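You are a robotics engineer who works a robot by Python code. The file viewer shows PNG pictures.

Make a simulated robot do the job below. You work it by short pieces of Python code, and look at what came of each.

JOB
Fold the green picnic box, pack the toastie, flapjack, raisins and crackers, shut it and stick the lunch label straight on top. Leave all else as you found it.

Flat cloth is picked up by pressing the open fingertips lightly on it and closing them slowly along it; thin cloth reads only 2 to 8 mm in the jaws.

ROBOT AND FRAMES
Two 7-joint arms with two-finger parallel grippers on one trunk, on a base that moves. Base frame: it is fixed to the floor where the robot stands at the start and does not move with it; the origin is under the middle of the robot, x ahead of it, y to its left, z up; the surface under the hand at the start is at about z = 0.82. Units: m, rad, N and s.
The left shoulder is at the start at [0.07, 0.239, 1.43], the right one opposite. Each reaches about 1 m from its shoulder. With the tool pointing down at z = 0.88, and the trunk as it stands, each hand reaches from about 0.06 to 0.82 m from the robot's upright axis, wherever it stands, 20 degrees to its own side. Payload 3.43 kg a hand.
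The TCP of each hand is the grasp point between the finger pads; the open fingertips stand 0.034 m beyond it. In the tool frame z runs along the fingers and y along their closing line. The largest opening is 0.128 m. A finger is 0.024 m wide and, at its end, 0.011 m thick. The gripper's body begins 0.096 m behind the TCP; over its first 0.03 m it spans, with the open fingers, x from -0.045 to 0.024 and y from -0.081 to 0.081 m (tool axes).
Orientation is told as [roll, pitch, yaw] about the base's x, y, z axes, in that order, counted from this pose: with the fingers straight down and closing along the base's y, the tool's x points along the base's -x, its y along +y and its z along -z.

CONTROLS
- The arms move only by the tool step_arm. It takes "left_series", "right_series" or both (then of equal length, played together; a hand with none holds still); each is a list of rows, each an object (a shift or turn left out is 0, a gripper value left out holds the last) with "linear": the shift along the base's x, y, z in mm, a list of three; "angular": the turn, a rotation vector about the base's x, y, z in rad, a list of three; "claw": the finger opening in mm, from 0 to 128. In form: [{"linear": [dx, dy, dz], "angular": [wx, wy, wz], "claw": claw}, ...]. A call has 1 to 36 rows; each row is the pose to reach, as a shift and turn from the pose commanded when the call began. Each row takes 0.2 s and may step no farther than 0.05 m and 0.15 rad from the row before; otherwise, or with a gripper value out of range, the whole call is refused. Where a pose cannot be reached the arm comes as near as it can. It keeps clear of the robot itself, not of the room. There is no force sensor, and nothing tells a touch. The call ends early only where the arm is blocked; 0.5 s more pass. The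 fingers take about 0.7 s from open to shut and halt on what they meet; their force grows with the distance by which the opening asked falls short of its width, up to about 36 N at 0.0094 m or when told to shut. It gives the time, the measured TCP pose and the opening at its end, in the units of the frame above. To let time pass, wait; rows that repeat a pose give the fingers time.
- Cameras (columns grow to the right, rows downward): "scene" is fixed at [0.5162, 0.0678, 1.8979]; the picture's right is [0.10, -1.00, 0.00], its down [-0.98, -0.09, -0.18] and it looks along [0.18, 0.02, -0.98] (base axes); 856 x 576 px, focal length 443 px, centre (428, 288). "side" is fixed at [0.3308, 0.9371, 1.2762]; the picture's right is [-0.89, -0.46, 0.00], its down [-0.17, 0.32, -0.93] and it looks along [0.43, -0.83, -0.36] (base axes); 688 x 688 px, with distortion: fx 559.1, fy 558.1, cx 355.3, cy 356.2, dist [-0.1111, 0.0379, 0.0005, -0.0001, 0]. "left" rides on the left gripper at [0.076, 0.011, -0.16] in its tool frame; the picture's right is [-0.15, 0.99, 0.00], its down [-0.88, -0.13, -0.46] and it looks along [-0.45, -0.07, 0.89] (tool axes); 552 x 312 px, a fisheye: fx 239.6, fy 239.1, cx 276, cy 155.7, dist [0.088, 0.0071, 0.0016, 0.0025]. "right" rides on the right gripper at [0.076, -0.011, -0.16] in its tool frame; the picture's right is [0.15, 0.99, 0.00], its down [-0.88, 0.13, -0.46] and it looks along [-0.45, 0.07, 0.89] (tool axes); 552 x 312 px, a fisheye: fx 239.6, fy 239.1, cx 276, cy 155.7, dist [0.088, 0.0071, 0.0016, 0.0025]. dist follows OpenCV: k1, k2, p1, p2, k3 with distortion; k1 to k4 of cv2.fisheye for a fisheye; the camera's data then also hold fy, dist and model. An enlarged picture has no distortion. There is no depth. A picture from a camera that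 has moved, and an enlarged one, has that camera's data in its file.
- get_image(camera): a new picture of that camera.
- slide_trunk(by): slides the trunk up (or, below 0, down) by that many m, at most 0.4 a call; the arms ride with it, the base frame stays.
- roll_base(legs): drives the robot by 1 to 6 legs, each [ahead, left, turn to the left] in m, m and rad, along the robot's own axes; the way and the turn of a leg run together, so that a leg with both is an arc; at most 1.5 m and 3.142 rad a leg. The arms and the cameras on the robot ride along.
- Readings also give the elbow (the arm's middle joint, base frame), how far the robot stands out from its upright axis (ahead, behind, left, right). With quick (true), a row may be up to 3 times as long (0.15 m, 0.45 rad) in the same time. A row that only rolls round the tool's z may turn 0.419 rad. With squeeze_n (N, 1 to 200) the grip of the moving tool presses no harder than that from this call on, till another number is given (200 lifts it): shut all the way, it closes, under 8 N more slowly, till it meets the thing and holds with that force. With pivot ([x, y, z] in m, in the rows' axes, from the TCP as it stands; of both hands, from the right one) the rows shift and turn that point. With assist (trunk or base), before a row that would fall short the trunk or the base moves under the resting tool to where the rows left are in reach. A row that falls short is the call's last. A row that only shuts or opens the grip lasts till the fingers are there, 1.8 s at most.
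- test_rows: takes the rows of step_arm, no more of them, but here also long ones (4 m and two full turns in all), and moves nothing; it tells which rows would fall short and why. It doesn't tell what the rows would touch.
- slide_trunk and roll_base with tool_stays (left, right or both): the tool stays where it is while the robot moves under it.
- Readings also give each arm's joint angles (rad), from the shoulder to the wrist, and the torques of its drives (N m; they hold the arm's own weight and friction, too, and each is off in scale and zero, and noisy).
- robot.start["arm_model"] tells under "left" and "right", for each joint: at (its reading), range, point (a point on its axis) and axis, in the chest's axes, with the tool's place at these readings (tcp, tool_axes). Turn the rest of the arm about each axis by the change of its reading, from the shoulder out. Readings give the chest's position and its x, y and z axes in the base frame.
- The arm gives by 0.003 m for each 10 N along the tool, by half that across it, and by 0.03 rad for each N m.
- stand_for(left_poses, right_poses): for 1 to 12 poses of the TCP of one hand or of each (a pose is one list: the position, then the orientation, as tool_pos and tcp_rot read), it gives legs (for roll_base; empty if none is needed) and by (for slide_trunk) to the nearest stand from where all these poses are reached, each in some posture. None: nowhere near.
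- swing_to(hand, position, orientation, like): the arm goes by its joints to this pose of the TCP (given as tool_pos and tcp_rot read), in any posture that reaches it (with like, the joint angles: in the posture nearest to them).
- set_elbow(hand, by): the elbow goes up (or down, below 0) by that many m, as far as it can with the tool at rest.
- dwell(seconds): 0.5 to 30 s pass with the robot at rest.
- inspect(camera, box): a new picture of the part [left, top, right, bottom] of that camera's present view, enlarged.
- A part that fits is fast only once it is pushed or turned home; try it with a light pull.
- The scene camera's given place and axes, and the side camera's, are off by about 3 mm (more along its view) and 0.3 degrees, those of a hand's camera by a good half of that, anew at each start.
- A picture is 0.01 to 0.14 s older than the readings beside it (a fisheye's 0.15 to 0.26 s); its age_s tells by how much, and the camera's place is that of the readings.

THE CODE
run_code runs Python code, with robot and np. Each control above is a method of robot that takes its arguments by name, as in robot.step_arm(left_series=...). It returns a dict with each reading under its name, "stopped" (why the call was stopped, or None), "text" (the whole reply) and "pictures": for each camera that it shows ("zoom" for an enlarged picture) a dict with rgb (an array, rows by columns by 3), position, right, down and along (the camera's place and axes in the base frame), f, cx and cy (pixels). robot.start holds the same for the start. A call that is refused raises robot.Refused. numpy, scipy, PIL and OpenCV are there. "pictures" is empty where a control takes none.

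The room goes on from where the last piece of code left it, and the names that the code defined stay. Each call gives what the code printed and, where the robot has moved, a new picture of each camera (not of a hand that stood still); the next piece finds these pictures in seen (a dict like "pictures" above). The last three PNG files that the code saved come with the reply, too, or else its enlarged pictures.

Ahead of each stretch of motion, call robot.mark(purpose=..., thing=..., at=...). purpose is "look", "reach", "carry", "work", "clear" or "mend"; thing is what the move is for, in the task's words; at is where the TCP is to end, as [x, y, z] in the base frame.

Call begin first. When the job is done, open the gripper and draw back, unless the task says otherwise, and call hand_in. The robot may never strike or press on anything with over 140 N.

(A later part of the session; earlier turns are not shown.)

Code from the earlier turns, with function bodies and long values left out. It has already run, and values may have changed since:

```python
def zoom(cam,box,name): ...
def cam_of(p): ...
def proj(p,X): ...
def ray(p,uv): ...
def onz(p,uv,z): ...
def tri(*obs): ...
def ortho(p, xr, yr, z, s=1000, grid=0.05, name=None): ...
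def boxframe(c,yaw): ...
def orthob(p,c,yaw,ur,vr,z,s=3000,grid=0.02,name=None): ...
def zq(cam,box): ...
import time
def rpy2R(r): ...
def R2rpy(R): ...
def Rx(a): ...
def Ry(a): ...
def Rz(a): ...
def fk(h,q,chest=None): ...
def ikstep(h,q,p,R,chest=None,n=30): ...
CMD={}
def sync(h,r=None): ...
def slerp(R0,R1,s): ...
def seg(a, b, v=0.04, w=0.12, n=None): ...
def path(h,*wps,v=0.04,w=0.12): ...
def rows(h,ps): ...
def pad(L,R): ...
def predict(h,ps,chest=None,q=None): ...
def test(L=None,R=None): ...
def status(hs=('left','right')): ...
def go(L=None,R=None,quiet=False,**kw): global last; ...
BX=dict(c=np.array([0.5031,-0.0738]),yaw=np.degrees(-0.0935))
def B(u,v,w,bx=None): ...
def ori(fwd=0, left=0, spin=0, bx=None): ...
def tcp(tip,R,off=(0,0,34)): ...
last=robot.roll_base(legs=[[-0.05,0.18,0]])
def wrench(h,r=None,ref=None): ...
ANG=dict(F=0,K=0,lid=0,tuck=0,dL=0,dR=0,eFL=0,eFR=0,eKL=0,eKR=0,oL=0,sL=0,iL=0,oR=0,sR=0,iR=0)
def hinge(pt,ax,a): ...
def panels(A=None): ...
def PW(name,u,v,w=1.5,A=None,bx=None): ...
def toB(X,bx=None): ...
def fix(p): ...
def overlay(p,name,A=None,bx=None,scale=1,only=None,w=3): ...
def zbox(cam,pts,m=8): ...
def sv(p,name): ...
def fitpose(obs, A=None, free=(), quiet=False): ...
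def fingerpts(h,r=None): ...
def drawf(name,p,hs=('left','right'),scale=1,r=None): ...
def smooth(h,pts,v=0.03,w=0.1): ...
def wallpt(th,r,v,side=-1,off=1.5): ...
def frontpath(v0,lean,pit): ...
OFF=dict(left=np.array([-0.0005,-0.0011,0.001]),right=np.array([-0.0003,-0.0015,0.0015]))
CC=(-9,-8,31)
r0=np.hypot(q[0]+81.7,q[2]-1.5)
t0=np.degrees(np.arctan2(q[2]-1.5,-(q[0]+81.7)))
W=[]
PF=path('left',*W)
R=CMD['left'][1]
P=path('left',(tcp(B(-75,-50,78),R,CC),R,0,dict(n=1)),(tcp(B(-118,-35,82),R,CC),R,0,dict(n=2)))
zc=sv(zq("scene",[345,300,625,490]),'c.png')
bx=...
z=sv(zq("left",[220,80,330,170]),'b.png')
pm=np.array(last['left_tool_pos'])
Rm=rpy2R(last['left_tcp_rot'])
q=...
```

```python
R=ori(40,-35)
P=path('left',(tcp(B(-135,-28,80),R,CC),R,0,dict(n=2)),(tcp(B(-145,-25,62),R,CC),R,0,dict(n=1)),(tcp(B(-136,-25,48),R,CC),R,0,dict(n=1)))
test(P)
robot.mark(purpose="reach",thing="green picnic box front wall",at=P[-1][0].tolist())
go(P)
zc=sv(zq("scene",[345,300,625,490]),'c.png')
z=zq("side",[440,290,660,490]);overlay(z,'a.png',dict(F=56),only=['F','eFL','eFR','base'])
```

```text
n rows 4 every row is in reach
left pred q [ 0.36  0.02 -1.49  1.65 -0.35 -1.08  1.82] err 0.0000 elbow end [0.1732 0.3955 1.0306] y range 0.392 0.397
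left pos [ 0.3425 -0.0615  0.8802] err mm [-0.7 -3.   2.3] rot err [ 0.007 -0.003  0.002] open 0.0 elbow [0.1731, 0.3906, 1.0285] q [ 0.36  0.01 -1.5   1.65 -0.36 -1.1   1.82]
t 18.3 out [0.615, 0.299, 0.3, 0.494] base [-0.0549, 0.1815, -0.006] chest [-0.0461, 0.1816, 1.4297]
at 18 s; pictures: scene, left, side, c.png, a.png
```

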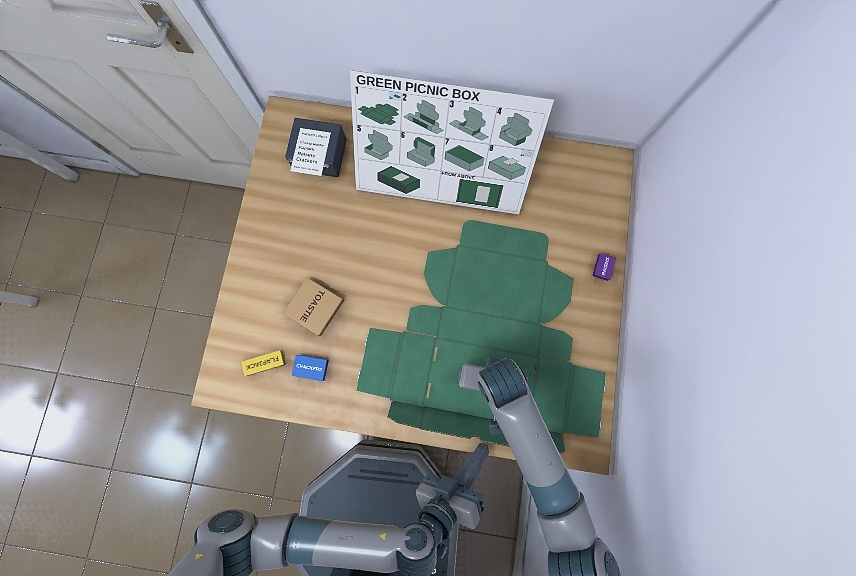

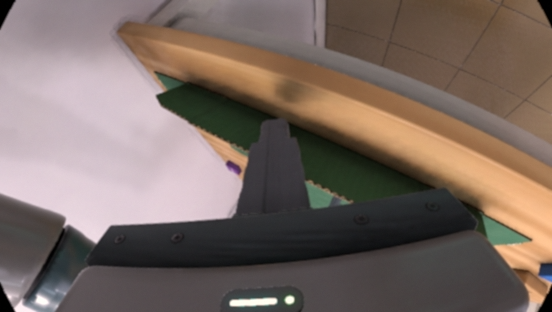

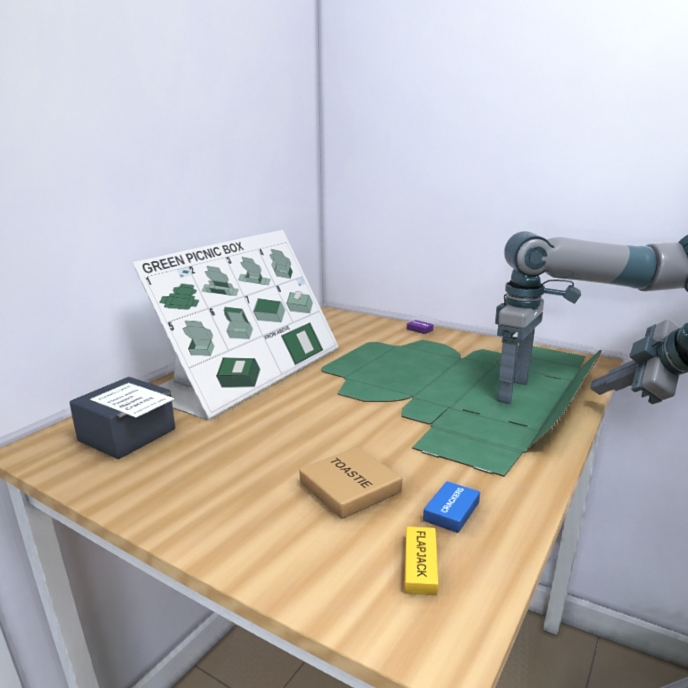

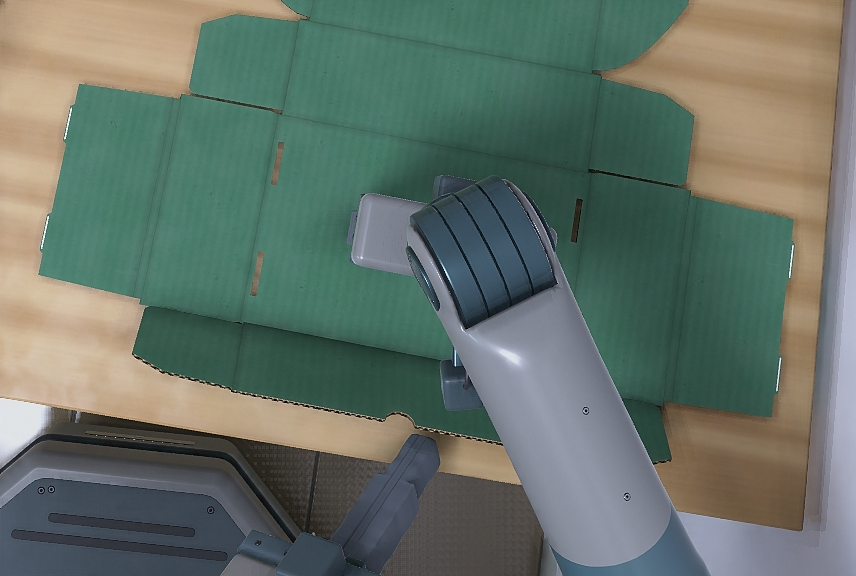

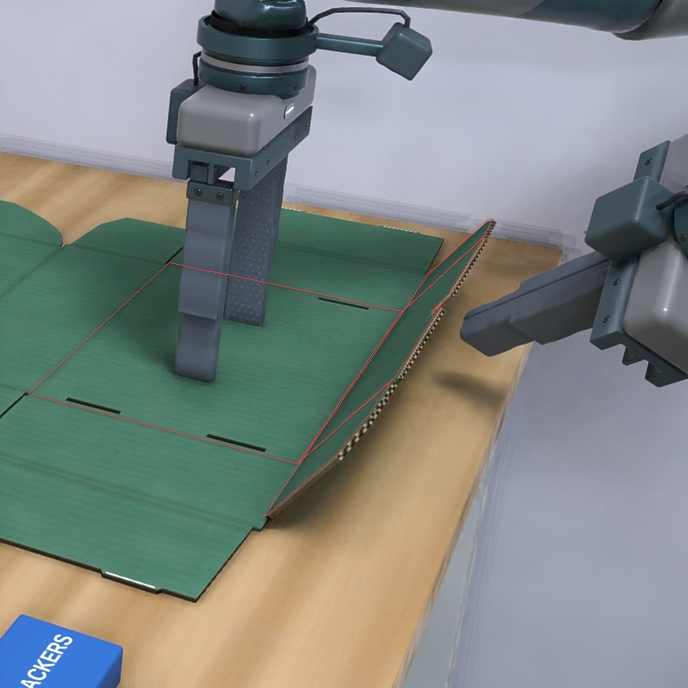

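```python
RR=2.5
def tipverts(claw,which=(1,-1)):
    o=claw/2
    return np.array([(x,s*y,34-RR) for s in which for x in(-12+RR,12-RR) for y in(o+(RR if claw>1 else 0),o+11-RR)])/1000
def touch(name,u,v,A,R,claw=0,side=-1,which=(1,-1),gap=0,bx=None):
    # TCP that puts the fingertip(s) on the panel's outer (side=-1) or inner (+1) face, tip centre over (u,v)
    X=PW(name,u,v,1.5+1.5*side,A,bx);n=(PW(name,u,v,1.5+side*1001.5,A,bx)-X);n/=np.linalg.norm(n)
    V=tipverts(claw,which)@R.T;c=V.mean(0);dep=((V-c)@n).min()-RR/1000
    return X-n*(dep-gap/1000)-c
OFF['left']=np.array([-0.0006,-0.0028,0.0018])
W=[]
R=ori(40,-35);W.append((touch('F',-81.7-60,35,dict(F=56),R,gap=4)-OFF['left'],R,0,dict(n=2)))
for th in(66,80,94,108,121,133,143,150):
    R=ori(40-12*(th-56)/94,-35-5*(th-56)/94);W.append((touch('F',-81.7-58,38,dict(F=th),R)-OFF['left'],R,0,dict(n=1)))
PF=path('left',*W);test(PF)
robot.mark(purpose="work",thing="green picnic box front wall",at=PF[-1][0].tolist())
if go(PF):
    z=zq("side",[440,290,660,490]);overlay(z,'a.png',dict(F=150),only=['F','eFL','eFR','base'])
    W=[]
    for th in(138,122,106,92,80,70):
        R=ori(40-12*(th-56)/94,-35-5*(th-56)/94);W.append((touch('F',-81.7-58,38,dict(F=th),R)-OFF['left'],R,0,dict(n=1)))
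    PF=path('left',*W)
    robot.mark(purpose="clear",thing="green picnic box front wall",at=PF[-1][0].tolist())
    go(PF)
    z=zq("side",[440,290,660,490]);overlay(z,'b.png',dict(F=80),only=['F','eFL','eFR','base'])
    zc=sv(zq("scene",[345,300,625,490]),'c.png')
```

```text
n rows 10 every row is in reach
left pred q [ 0.64  0.18 -1.46  1.57  0.22 -0.75  1.67] err 0.0000 elbow end [0.2771 0.4645 1.0902] y range 0.424 0.466
left pos [ 0.4553 -0.0038  0.8845] err mm [-5.4 -1.8  6.1] rot err [-0.001  0.004 -0.007] open 0.0 elbow [0.2794, 0.4665, 1.0899] q [ 0.64  0.18 -1.46  1.6   0.22 -0.78  1.67]
t 20.8 out [0.614, 0.299, 0.35, 0.493] base [-0.055, 0.1816, -0.006] chest [-0.0488, 0.1831, 1.4293]
left pos [0.3774 0.0002 0.8912] err mm [-0.1 -1.9  2. ] rot err [ 0.007 -0.002  0.004] open 0.0 elbow [0.2035, 0.4585, 1.0435] q [ 0.43  0.16 -1.47  1.78 -0.22 -1.06  1.79]
t 22.9 out [0.614, 0.299, 0.334, 0.493] base [-0.0549, 0.1815, -0.006] chest [-0.0463, 0.1811, 1.4299]
at 23 s; pictures: scene, left, side, a.png, b.png, c.png
```

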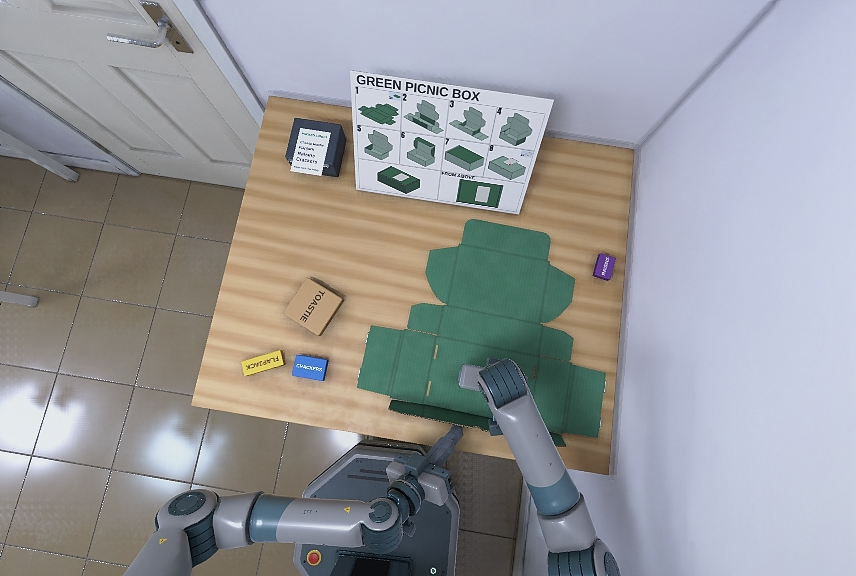

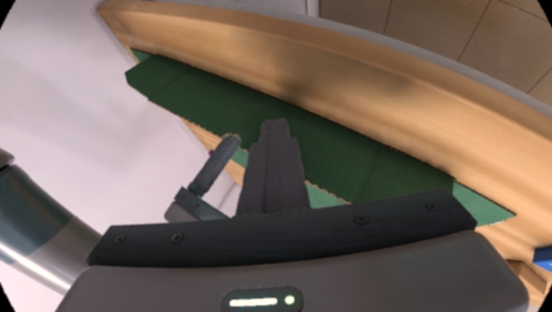

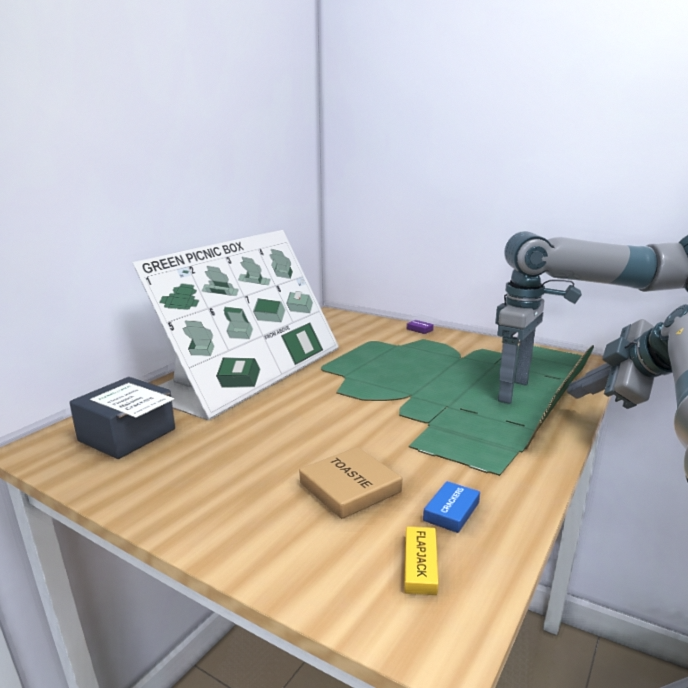

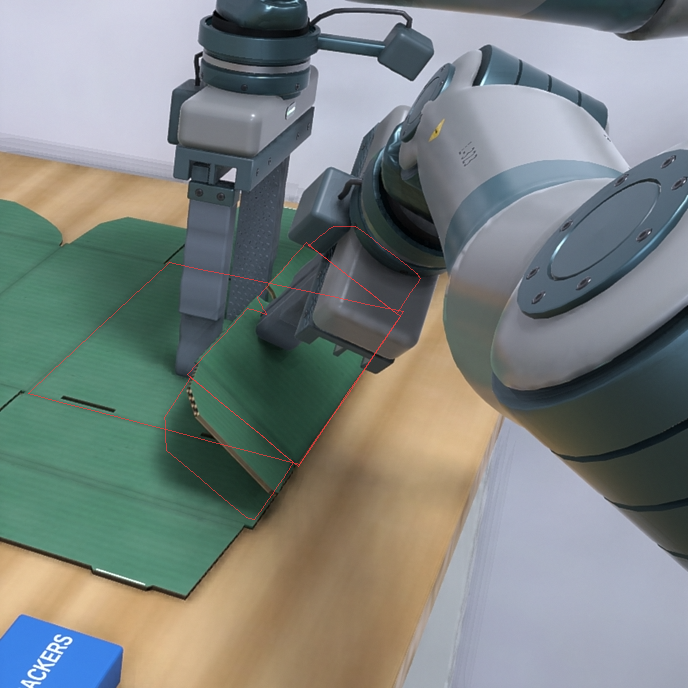

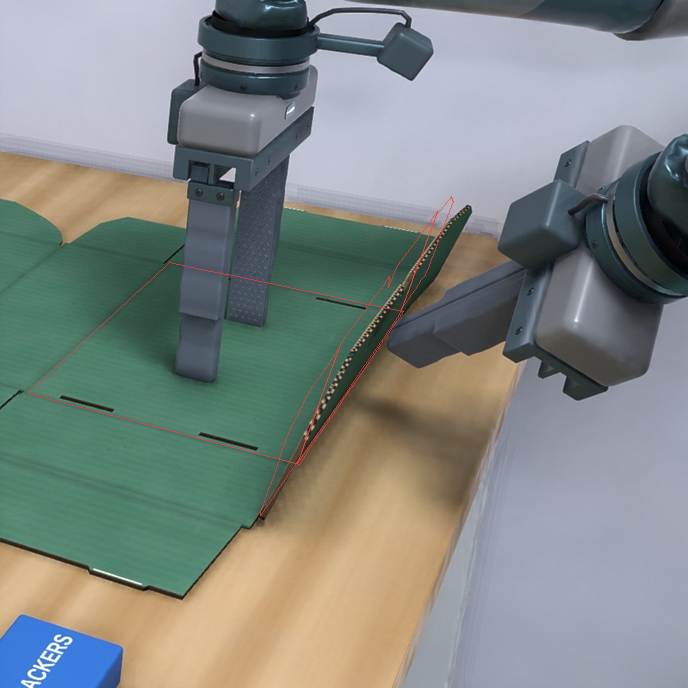

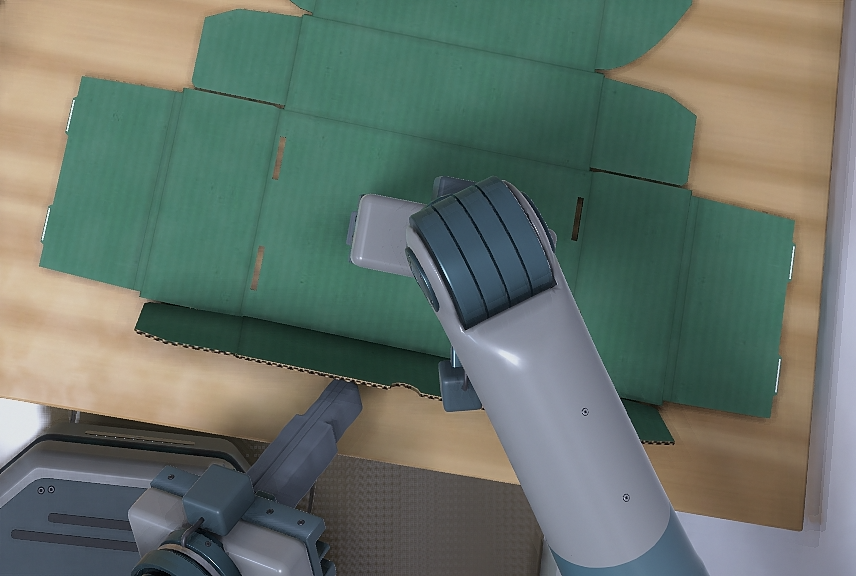

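```python
bx,a=fitpose([(zc,'iL',76,287.3,3,82,76),(zc,'iL',-76,287.3,3,39,265),(zc,'iR',76,-287.3,3,795,220),(zc,'iR',-76,-287.3,3,772,417),(zc,'eFL',-142,200.2,1.5,135,330),(zc,'F',-160,10,1.5,388,387),(zc,'eFR',-142,-200.2,1.5,675,441)],dict(F=70),free=['F','eFL','eFR'])
BX.update(bx)
def gap(h,name,A,side=-1):
    pm=np.array(last[h+'_tool_pos']);Rm=rpy2R(last[h+'_tcp_rot']);T,_=panels(A)
    V=np.array([np.linalg.inv(T[name])@np.r_[toB(pm+Rm@v),1] for v in tipverts(last[h+'_opening']*1000)])[:,:3]
    g=(V[:,2]-1.5)*side-1.5-RR;i=g.argmin();return g[i].round(1),V[i].round(1)
print(gap('left','F',a))
z=sv(zq("side",[535,350,625,440]),'a.png')
z=sv(zq("left",[220,80,330,170]),'b.png')
```

```text
{'c': array([ 0.509 , -0.0648]), 'yaw': np.float64(-5.882156287402554)} {'F': np.float64(73.2), 'eFL': np.float64(-3.3), 'eFR': np.float64(-2.2)} res [0.7 0.4 0.5 1.5 0.5 2.2 0.3]
(np.float64(6.2), array([-146.9,   33.7,   -8.7]))
at 23 s; pictures: a.png, b.png
```

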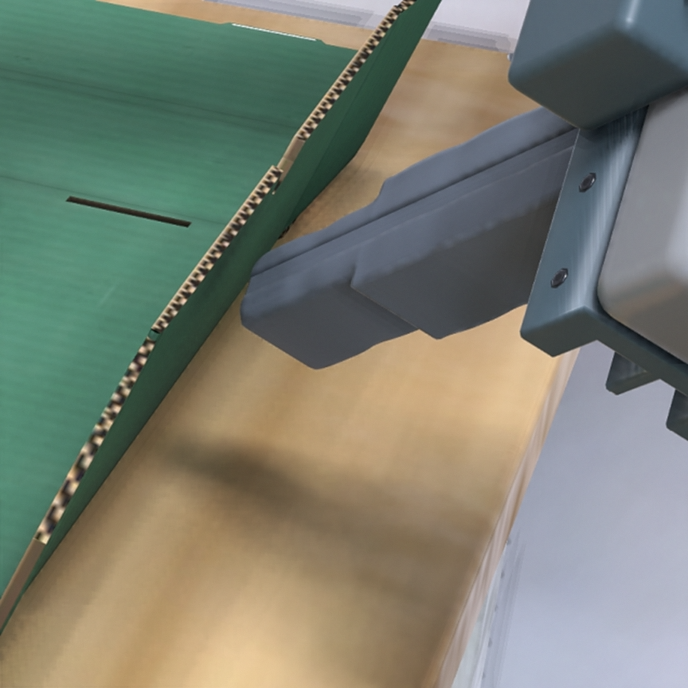

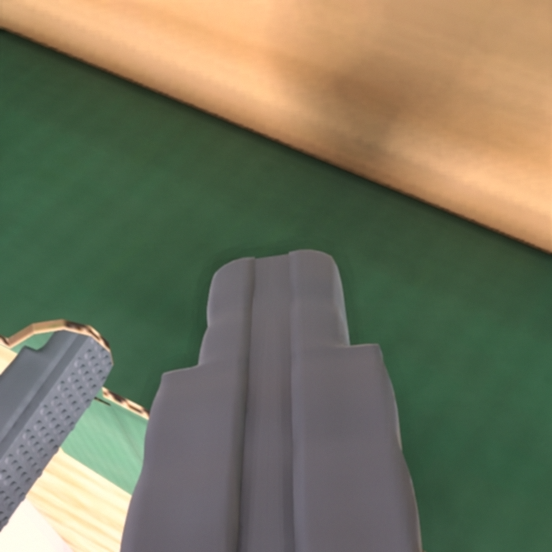

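```python
OFF['left']=np.array([-0.0004,-0.0022,0.002])
def fw(th):
    R=ori(40-12*(th-56)/94,-35-5*(th-56)/94);return (touch('F',-81.7-58,38,dict(F=th),R)-OFF['left'],R,0,dict(n=1))
PF=path('left',*[fw(t) for t in(80,95,110,123,133,139)])
robot.mark(purpose="work",thing="green picnic box front wall",at=PF[-1][0].tolist())
tq=[]
if go(PF):
    print(last['left_joint torques'])
    last=robot.dwell(seconds=10);status(['left']);print(last['left_joint torques'])
    z=zq("side",[440,290,660,490]);overlay(z,'a.png',dict(F=139),only=['F','eFL','eFR','base'])
    PF=path('left',*[fw(t) for t in(128,112,96,82,70)])
    robot.mark(purpose="clear",thing="green picnic box front wall",at=PF[-1][0].tolist())
    go(PF);print(last['left_joint torques'])
    z=zq("side",[440,290,660,490]);overlay(z,'b.png',dict(F=73),only=['F','eFL','eFR','base'])
    zc=sv(zq("scene",[345,300,625,490]),'c.png')
```

```text
left pos [ 0.4525 -0.0039  0.89  ] err mm [-2.4 -2.7  3.3] rot err [ 0.002  0.008 -0.003] open 0.0 elbow [0.2766, 0.467, 1.0886] q [ 0.63  0.18 -1.45  1.63  0.19 -0.82  1.67]
t 24.6 out [0.614, 0.299, 0.348, 0.493] base [-0.055, 0.1815, -0.006] chest [-0.0466, 0.1822, 1.4289]
[16.33, -0.19, 8.36, 6.07, -1.65, 0.76, -0.01]
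left pos [ 0.453  -0.0038  0.8901] err mm [-1.9 -2.6  3.4] rot err [ 0.005  0.006 -0.002] open 0.0 elbow [0.2742, 0.4658, 1.0853] q [ 0.63  0.18 -1.45  1.63  0.19 -0.82  1.68]
t 34.6 out [0.614, 0.299, 0.348, 0.493] base [-0.0549, 0.1815, -0.006] chest [-0.0464, 0.1822, 1.4289]
[16.09, -0.3, 7.86, 5.72, -1.51, 0.7, -0.02]
left pos [0.3811 0.0009 0.8913] err mm [ 0.1 -2.5  2.3] rot err [0.01  0.002 0.003] open 0.0 elbow [0.2065, 0.459, 1.0443] q [ 0.44  0.17 -1.46  1.78 -0.2  -1.05  1.77]
t 36.1 out [0.614, 0.299, 0.337, 0.493] base [-0.0549, 0.1815, -0.006] chest [-0.0458, 0.1819, 1.4302]
[8.88, -2.19, 4.5, 8.49, -0.86, 1.02, 0.0]
at 36 s; pictures: scene, left, side, a.png, b.png, c.png
```

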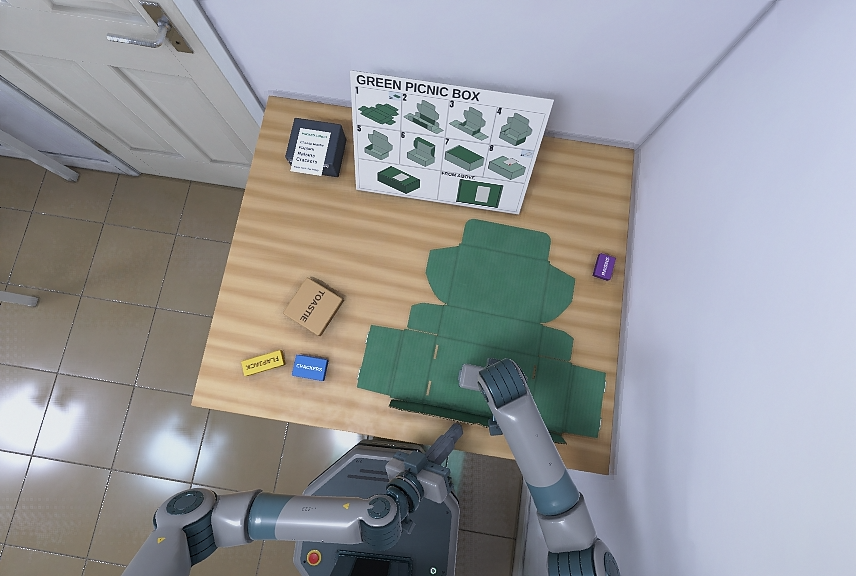

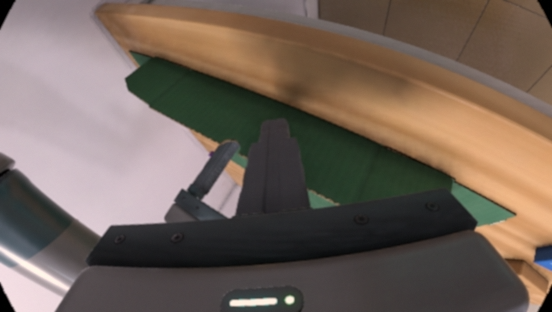

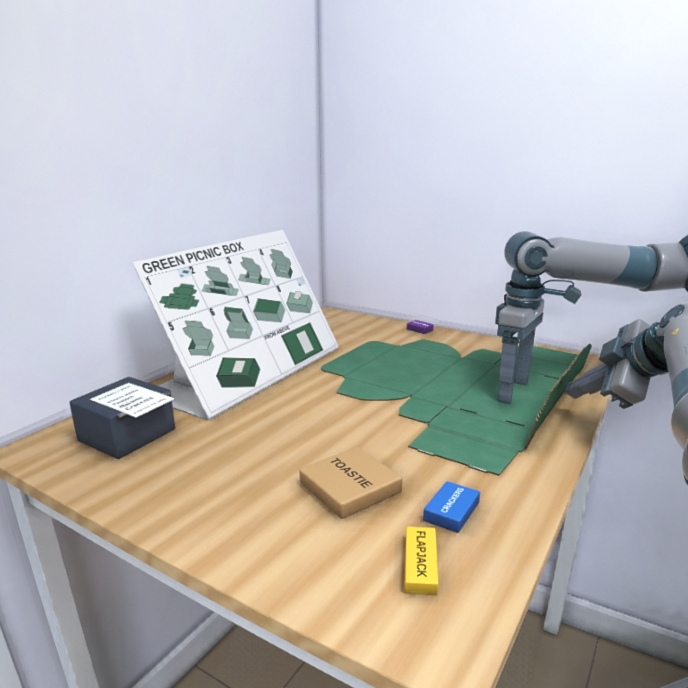

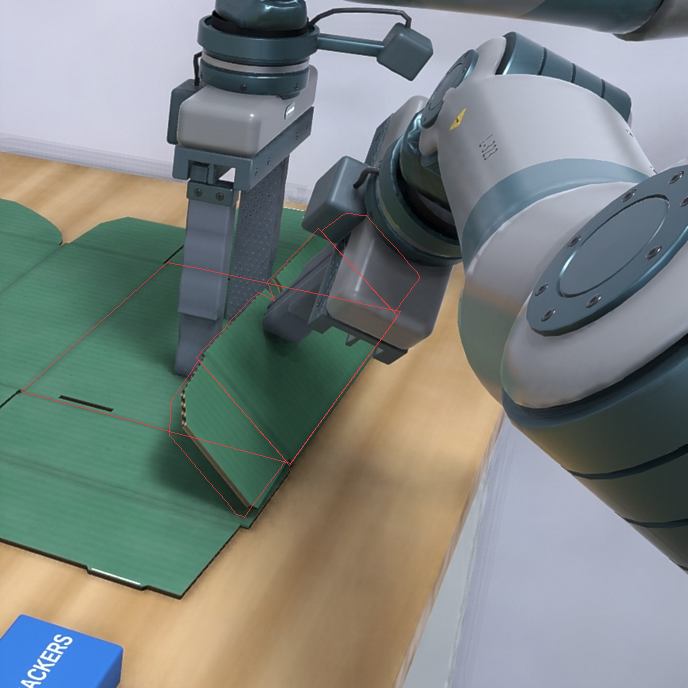

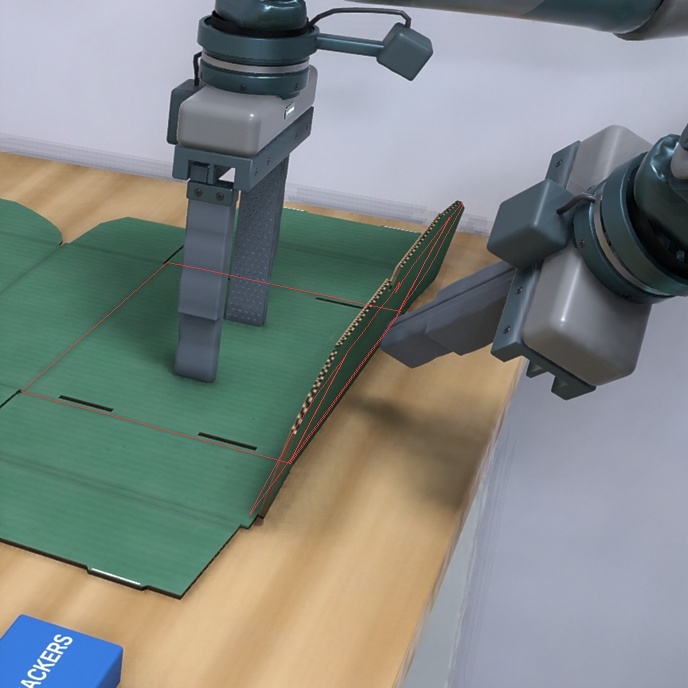

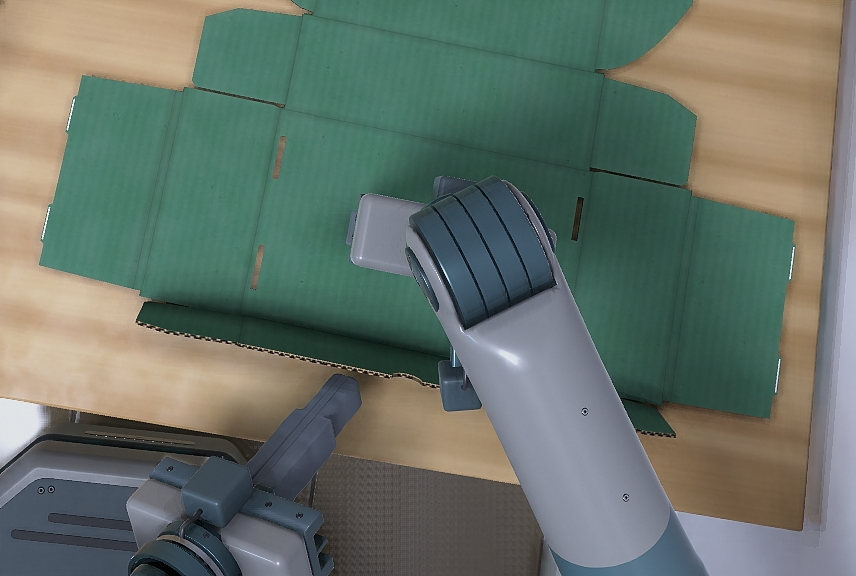

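```python
bx,a=fitpose([(zc,'iL',76,287.3,3,82,76),(zc,'iL',-76,287.3,3,39,265),(zc,'iR',76,-287.3,3,795,220),(zc,'iR',-76,-287.3,3,772,417),(zc,'eFL',-142,200.2,1.5,136,322),(zc,'F',-160,10,1.5,391,376),(zc,'eFR',-142,-200.2,1.5,676,435)],dict(F=70),free=['F','eFL','eFR'])
print(gap('left','F',a))
z=zq("scene",[380,385,500,440]);overlay(z,'a.png',a,bx,only=['F','eFL','eFR','base'],w=1.5)
```

```text
{'c': array([ 0.509 , -0.0647]), 'yaw': np.float64(-5.8790337107016235)} {'F': np.float64(79.3), 'eFL': np.float64(-3.4), 'eFR': np.float64(-3.6)} res [0.7 0.5 0.5 1.5 0.1 1.7 0. ]
(np.float64(9.8), array([-144.7,   34.5,  -12.3]))
at 36 s; pictures: a.png
```

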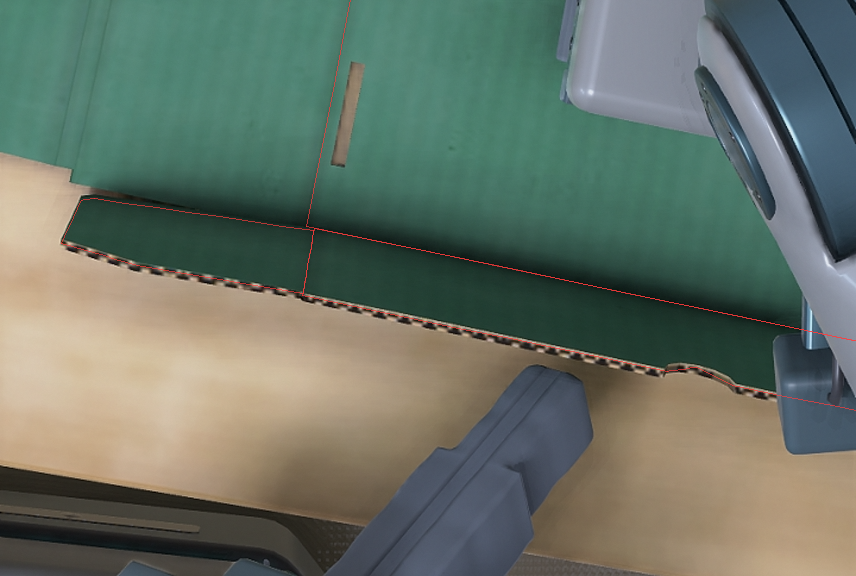

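```python
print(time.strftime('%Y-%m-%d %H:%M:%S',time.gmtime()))
PF=path('left',*[fw(t) for t in(84,99,113,126,137,145)])
robot.mark(purpose="work",thing="green picnic box front wall",at=PF[-1][0].tolist())
if go(PF):
    last=robot.dwell(seconds=20);status(['left']);print(last['left_joint torques'])
    z=zq("side",[440,290,660,490]);overlay(z,'a.png',dict(F=140),only=['F','eFL','eFR','base'])
    PF=path('left',*[fw(t) for t in(132,116,100,86,76)])
    robot.mark(purpose="clear",thing="green picnic box front wall",at=PF[-1][0].tolist())
    go(PF)
    z=zq("side",[440,290,660,490]);overlay(z,'b.png',dict(F=85),only=['F','eFL','eFR','base'])
    zc=sv(zq("scene",[345,300,625,490]),'c.png')
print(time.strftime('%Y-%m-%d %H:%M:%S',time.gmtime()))
```

```text
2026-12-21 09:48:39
left pos [ 0.4564 -0.0032  0.8862] err mm [-3.8 -1.7  3.9] rot err [ 0.003  0.006 -0.006] open 0.0 elbow [0.2776, 0.4665, 1.089] q [ 0.64  0.18 -1.46  1.6   0.22 -0.79  1.66]
t 37.7 out [0.614, 0.299, 0.35, 0.493] base [-0.055, 0.1816, -0.006] chest [-0.0481, 0.1824, 1.4306]
left pos [ 0.4575 -0.0027  0.8851] err mm [-2.7 -1.2  2.8] rot err [ 0.003  0.004 -0.004] open 0.0 elbow [0.2764, 0.4668, 1.0896] q [ 0.64  0.18 -1.46  1.6   0.22 -0.79  1.66]
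t 58.0 out [0.614, 0.299, 0.35, 0.493] base [-0.0549, 0.1815, -0.006] chest [-0.0476, 0.1822, 1.4306]
[15.89, -0.08, 7.12, 4.7, -1.38, 0.59, -0.06]
left pos [0.3875 0.0021 0.8952] err mm [ 0.2 -0.9  2.7] rot err [ 0.009 -0.001 -0.004] open 0.0 elbow [0.2154, 0.4629, 1.0466] q [ 0.46  0.17 -1.46  1.78 -0.16 -1.03  1.76]
t 59.5 out [0.614, 0.299, 0.339, 0.493] base [-0.0549, 0.1815, -0.006] chest [-0.0471, 0.182, 1.4303]
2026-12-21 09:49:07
at 59 s; pictures: scene, left, side, a.png, b.png, c.png
```

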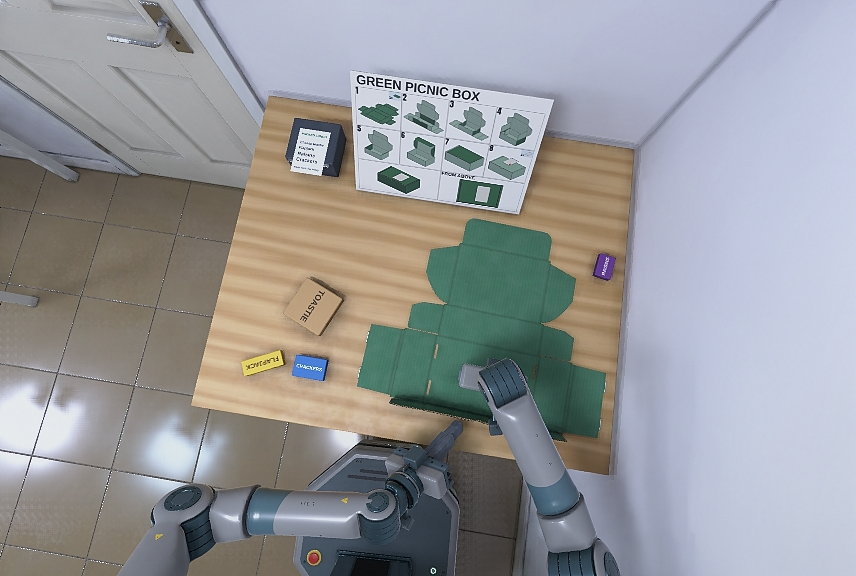

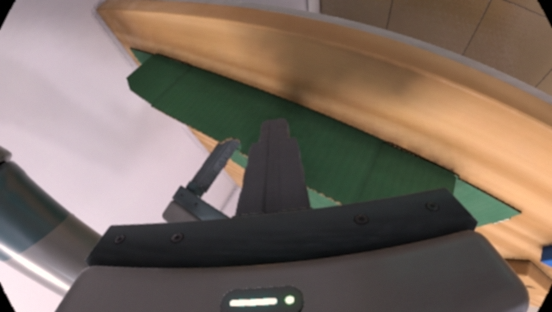

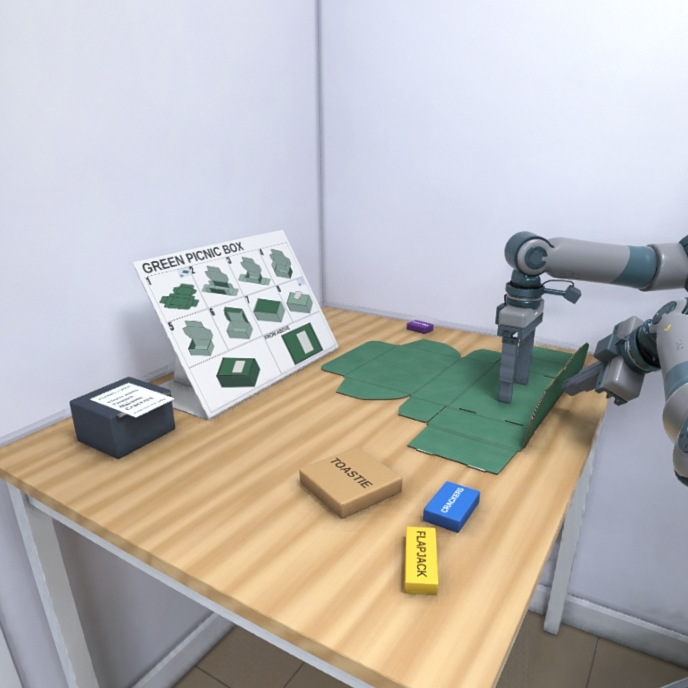

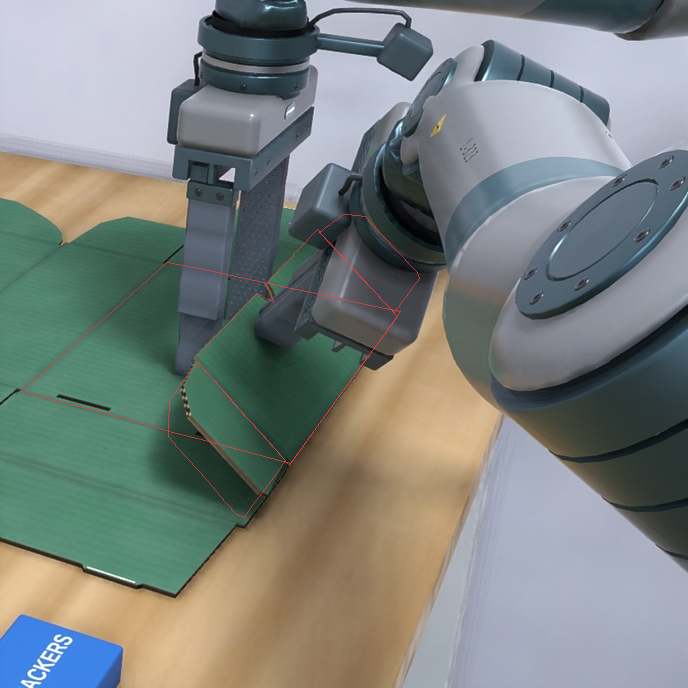

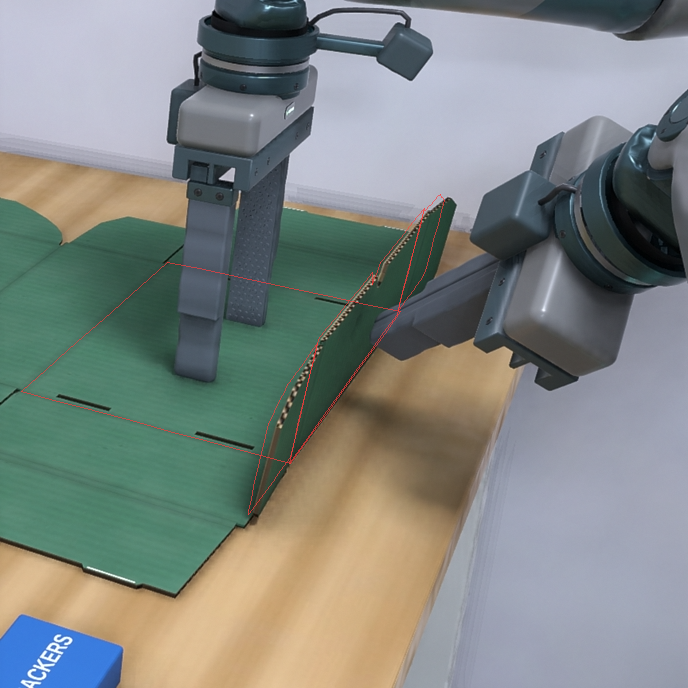

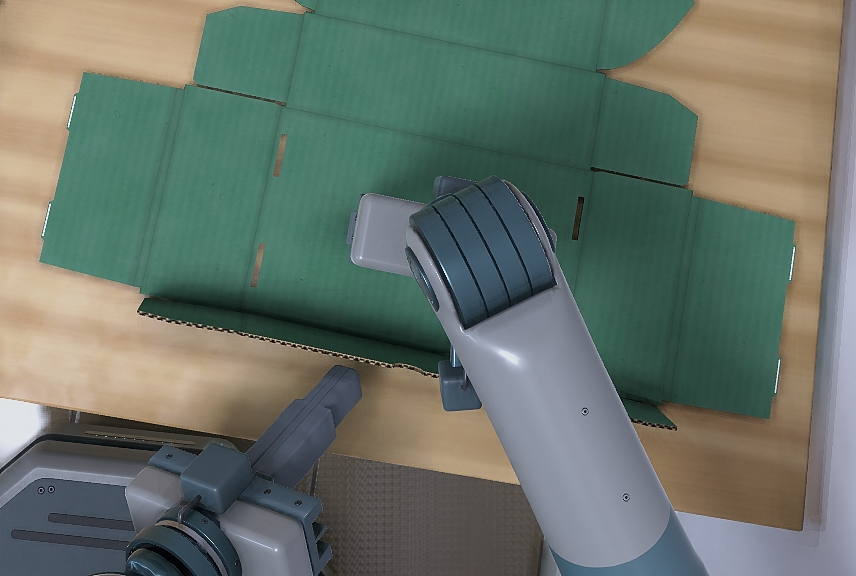

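```python
bx,a=fitpose([(zc,'iL',76,287.3,3,84,72),(zc,'iL',-76,287.3,3,39,261),(zc,'iR',76,-287.3,3,795,221),(zc,'iR',-76,-287.3,3,770,418),(zc,'eFL',-142,200.2,1.5,138,313),(zc,'F',-160,10,1.5,394,366),(zc,'eFR',-142,-200.2,1.5,678,428)],dict(F=80),free=['F','eFL','eFR'])
BX.update(bx);ANG.update(a)
print(gap('left','F',a))
z=zq("scene",[345,320,500,440]);overlay(z,'a.png',w=1.5)
status()
```

```text
{'c': array([ 0.5101, -0.0652]), 'yaw': np.float64(-6.270269246857432)} {'F': np.float64(83.9), 'eFL': np.float64(-3.8), 'eFR': np.float64(-3.0)} res [0.4 0.6 0.8 0.5 0.6 0.6 0.6]
(np.float64(9.9), array([-146.7,   35.4,  -12.4]))
left pos [0.3875 0.0021 0.8952] err mm [ 0.2 -0.9  2.7] rot err [ 0.009 -0.001 -0.004] open 0.0 elbow [0.2154, 0.4629, 1.0466] q [ 0.46  0.17 -1.46  1.78 -0.16 -1.03  1.76]
right pos [ 0.5099 -0.0685  0.8563] err mm [-0.3 -2.7  4.8] rot err [-0.    -0.003 -0.003] open 0.0901 elbow [0.2052, -0.2251, 1.084] q [ 0.43  0.44 -0.61  1.56  0.6  -1.68  0.64]
t 59.5 out [0.614, 0.299, 0.339, 0.493] base [-0.0549, 0.1815, -0.006] chest [-0.0471, 0.182, 1.4303]
at 59 s; pictures: a.png
```

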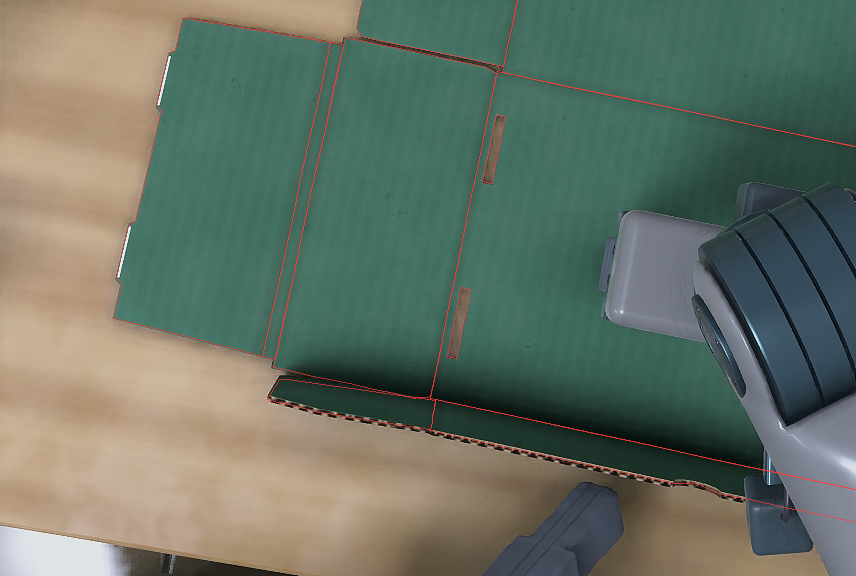

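```python
OFF['left']=np.array([0.0,-0.0017,0.0023])
def ear(al,gap=0):
    s=np.clip(al/110,0,1);R=ori(28*(1-s),-33)
    return (touch('eFL',-81.7-32,123.2+56,dict(F=84,eFL=al),R,gap=gap)-OFF['left'],R,0,dict(n=1))
w0=ear(-4,10);w0=w0[:3]+(dict(v=0.04),)
PE=path('left',w0,*[ear(t) for t in(8,24,42,60,78,96,113,128,141,150)])
test(PE)
for p,R,c in PE: print(toB(p+R@[0,0,0.034]).round(0))
```

```text
n rows 14 every row is in reach
left pred q [ 1.03  0.18 -1.74  1.35  1.4  -0.7   1.02] err 0.0002 elbow end [0.383  0.4614 1.2086] y range 0.461 0.593
[-109.   73.   45.]
[-110.  108.   39.]
[-110.  143.   32.]
[-111.  178.   26.]
[-90. 181.  29.]
[-75. 181.  30.]
[-58. 175.  32.]
[-43. 164.  33.]
[-33. 147.  34.]
[-28. 130.  35.]
[-28. 115.  35.]
[-32. 101.  35.]
[-38.  90.  34.]
[-44.  83.  33.]
at 59 s; pictures: scene, side
```

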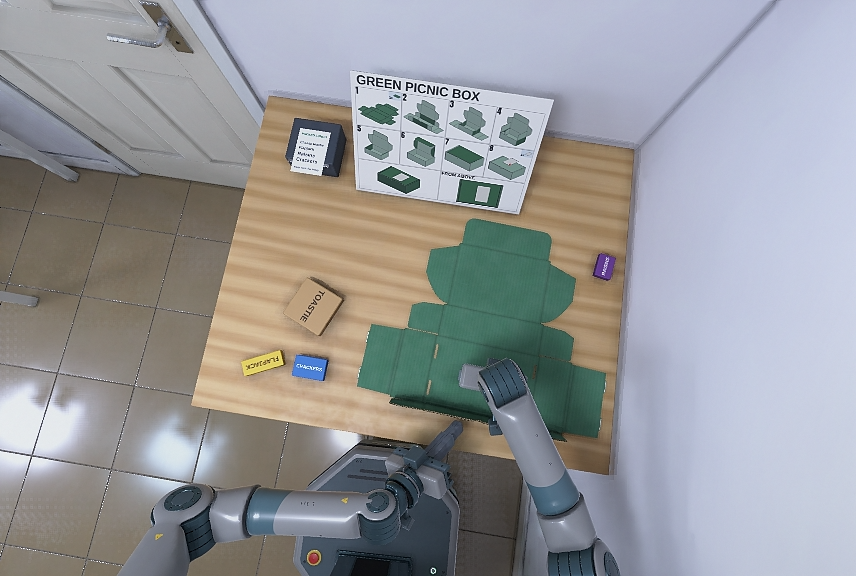

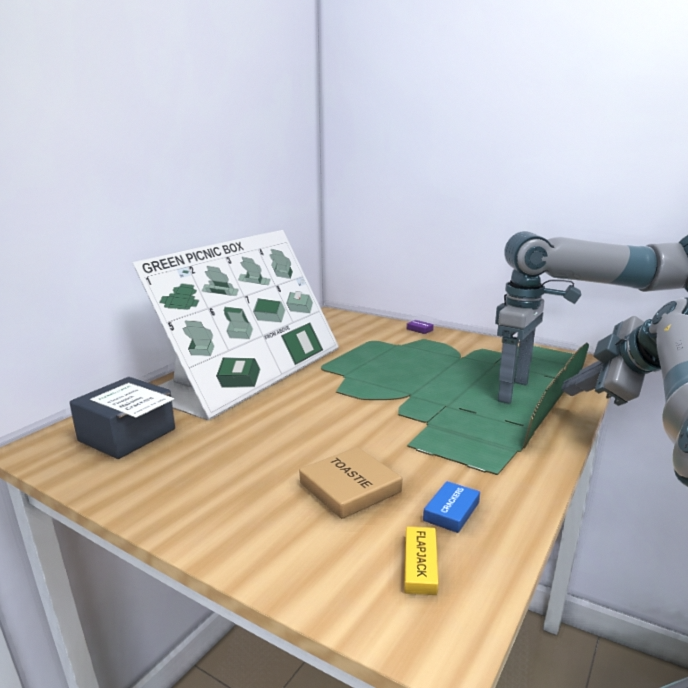

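```python
robot.mark(purpose="work",thing="green picnic box left front ear",at=PE[-1][0].tolist())
go(PE)
z=zq("side",[440,290,660,490]);overlay(z,'a.png',dict(eFL=150),only=['F','eFL','base'])
z=zq("scene",[385,350,505,440]);overlay(z,'b.png',dict(eFL=150),only=['F','eFL','base'],w=1.5)
```

```text
left pos [0.4772 0.0382 0.8845] err mm [-0.  -2.1  2.9] rot err [ 0.001 -0.001 -0.004] open 0.0 elbow [0.3799, 0.4657, 1.2007] q [ 1.01  0.18 -1.7   1.38  1.34 -0.74  1.04]
t 62.7 out [0.614, 0.299, 0.357, 0.493] base [-0.0549, 0.1815, -0.006] chest [-0.0464, 0.1827, 1.4293]
at 63 s; pictures: scene, left, side, a.png, b.png
```

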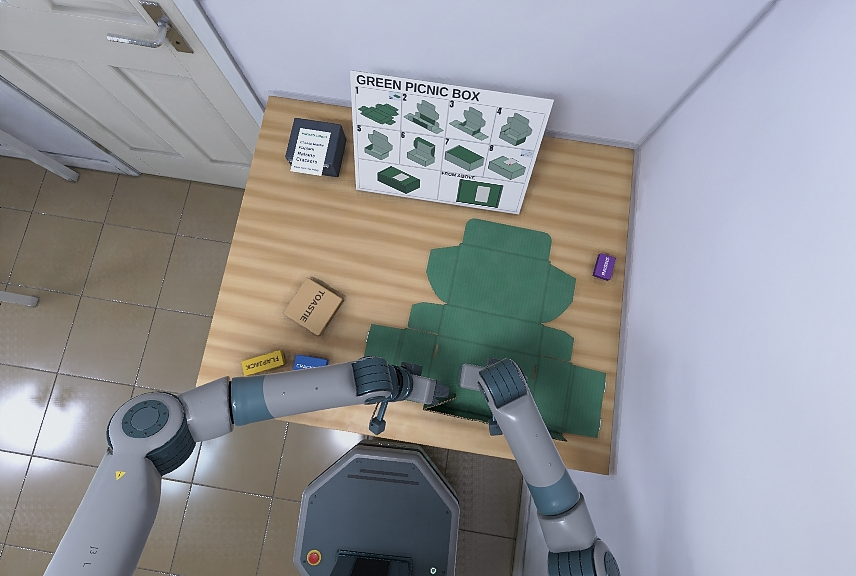

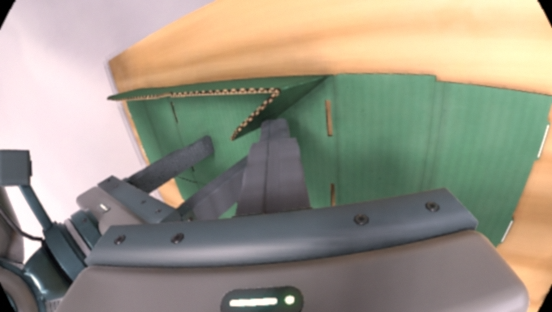

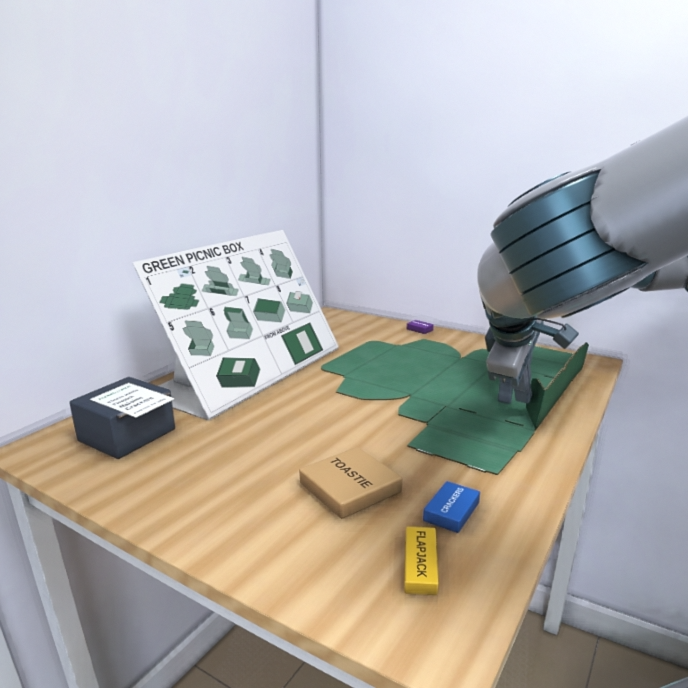

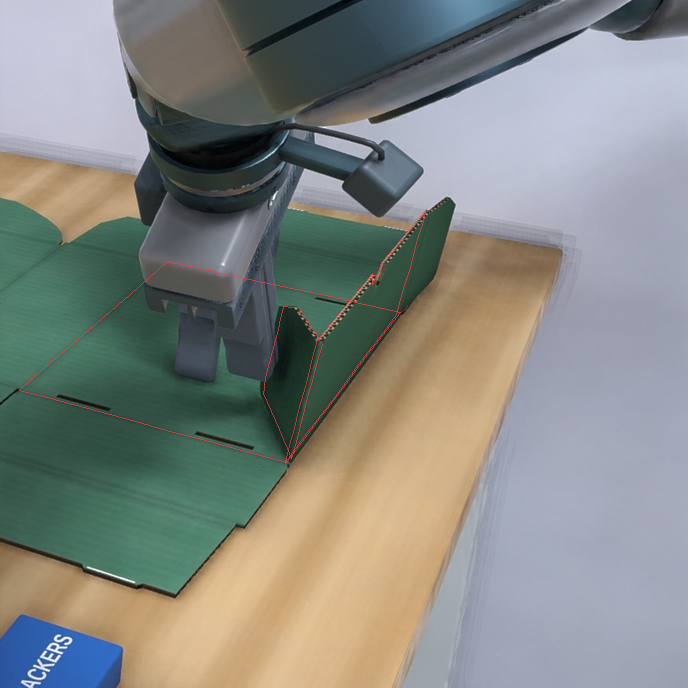

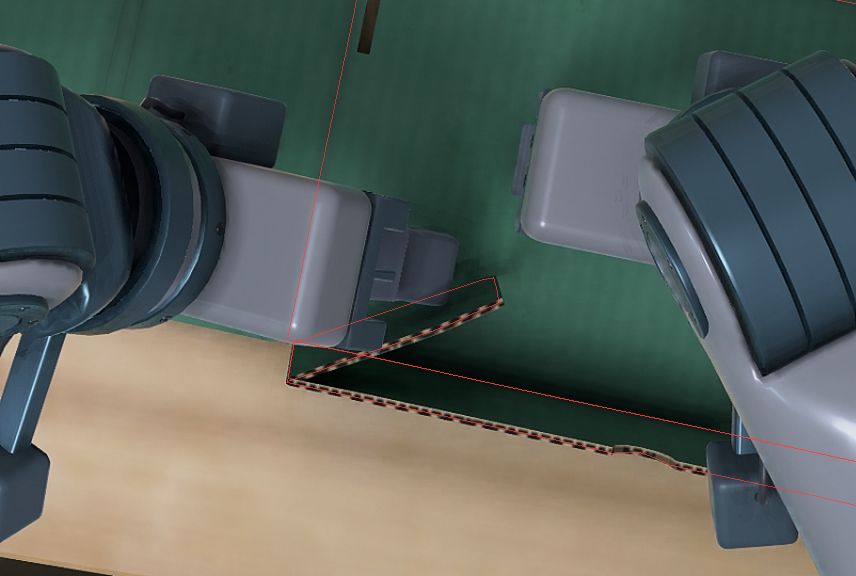

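```python
last=robot.dwell(seconds=6)
RV=ori(0,-3.5)
BP=lambda claw:(0,claw/2,34)   # pad tip edge of the +y finger
W=[ear(t) for t in(135,115,95)]
R1=ori(0,-24)
W+=[(tcp(B(-26,152,42),R1),R1,10,dict(n=2)),(tcp(B(0,205,40),RV,BP(100))+[0,-0.03,0],RV,100,dict(n=4))]
W[-1]=(tcp(B(4,226,35),RV,BP(80)),RV,80,dict(n=4))
P=path('left',*W);test(P)
for p,R,c in P: print(toB(p+R@[0,-c/2000-0.011,0.034]).round(0),toB(p+R@[0,c/2000,0.034]).round(0))
```

```text
n rows 9 every row is in reach
left pred q [ 1.19  0.08 -1.84  1.23  1.32 -1.12  1.15] err 0.0000 elbow end [0.4151 0.42   1.2645] y range 0.42 0.507
[-35.  86.  40.] [-35.  95.  34.]
[-29. 104.  41.] [-29. 113.  35.]
[-29. 122.  41.] [-29. 131.  35.]
[-27. 129.  45.] [-27. 144.  37.]
[-26. 137.  49.] [-26. 157.  40.]
[-19. 137.  48.] [-19. 173.  36.]
[-11. 136.  47.] [-11. 191.  34.]
[ -4. 136.  45.] [ -4. 208.  33.]
[  4. 135.  41.] [  4. 226.  35.]
at 69 s; pictures: scene, side
```

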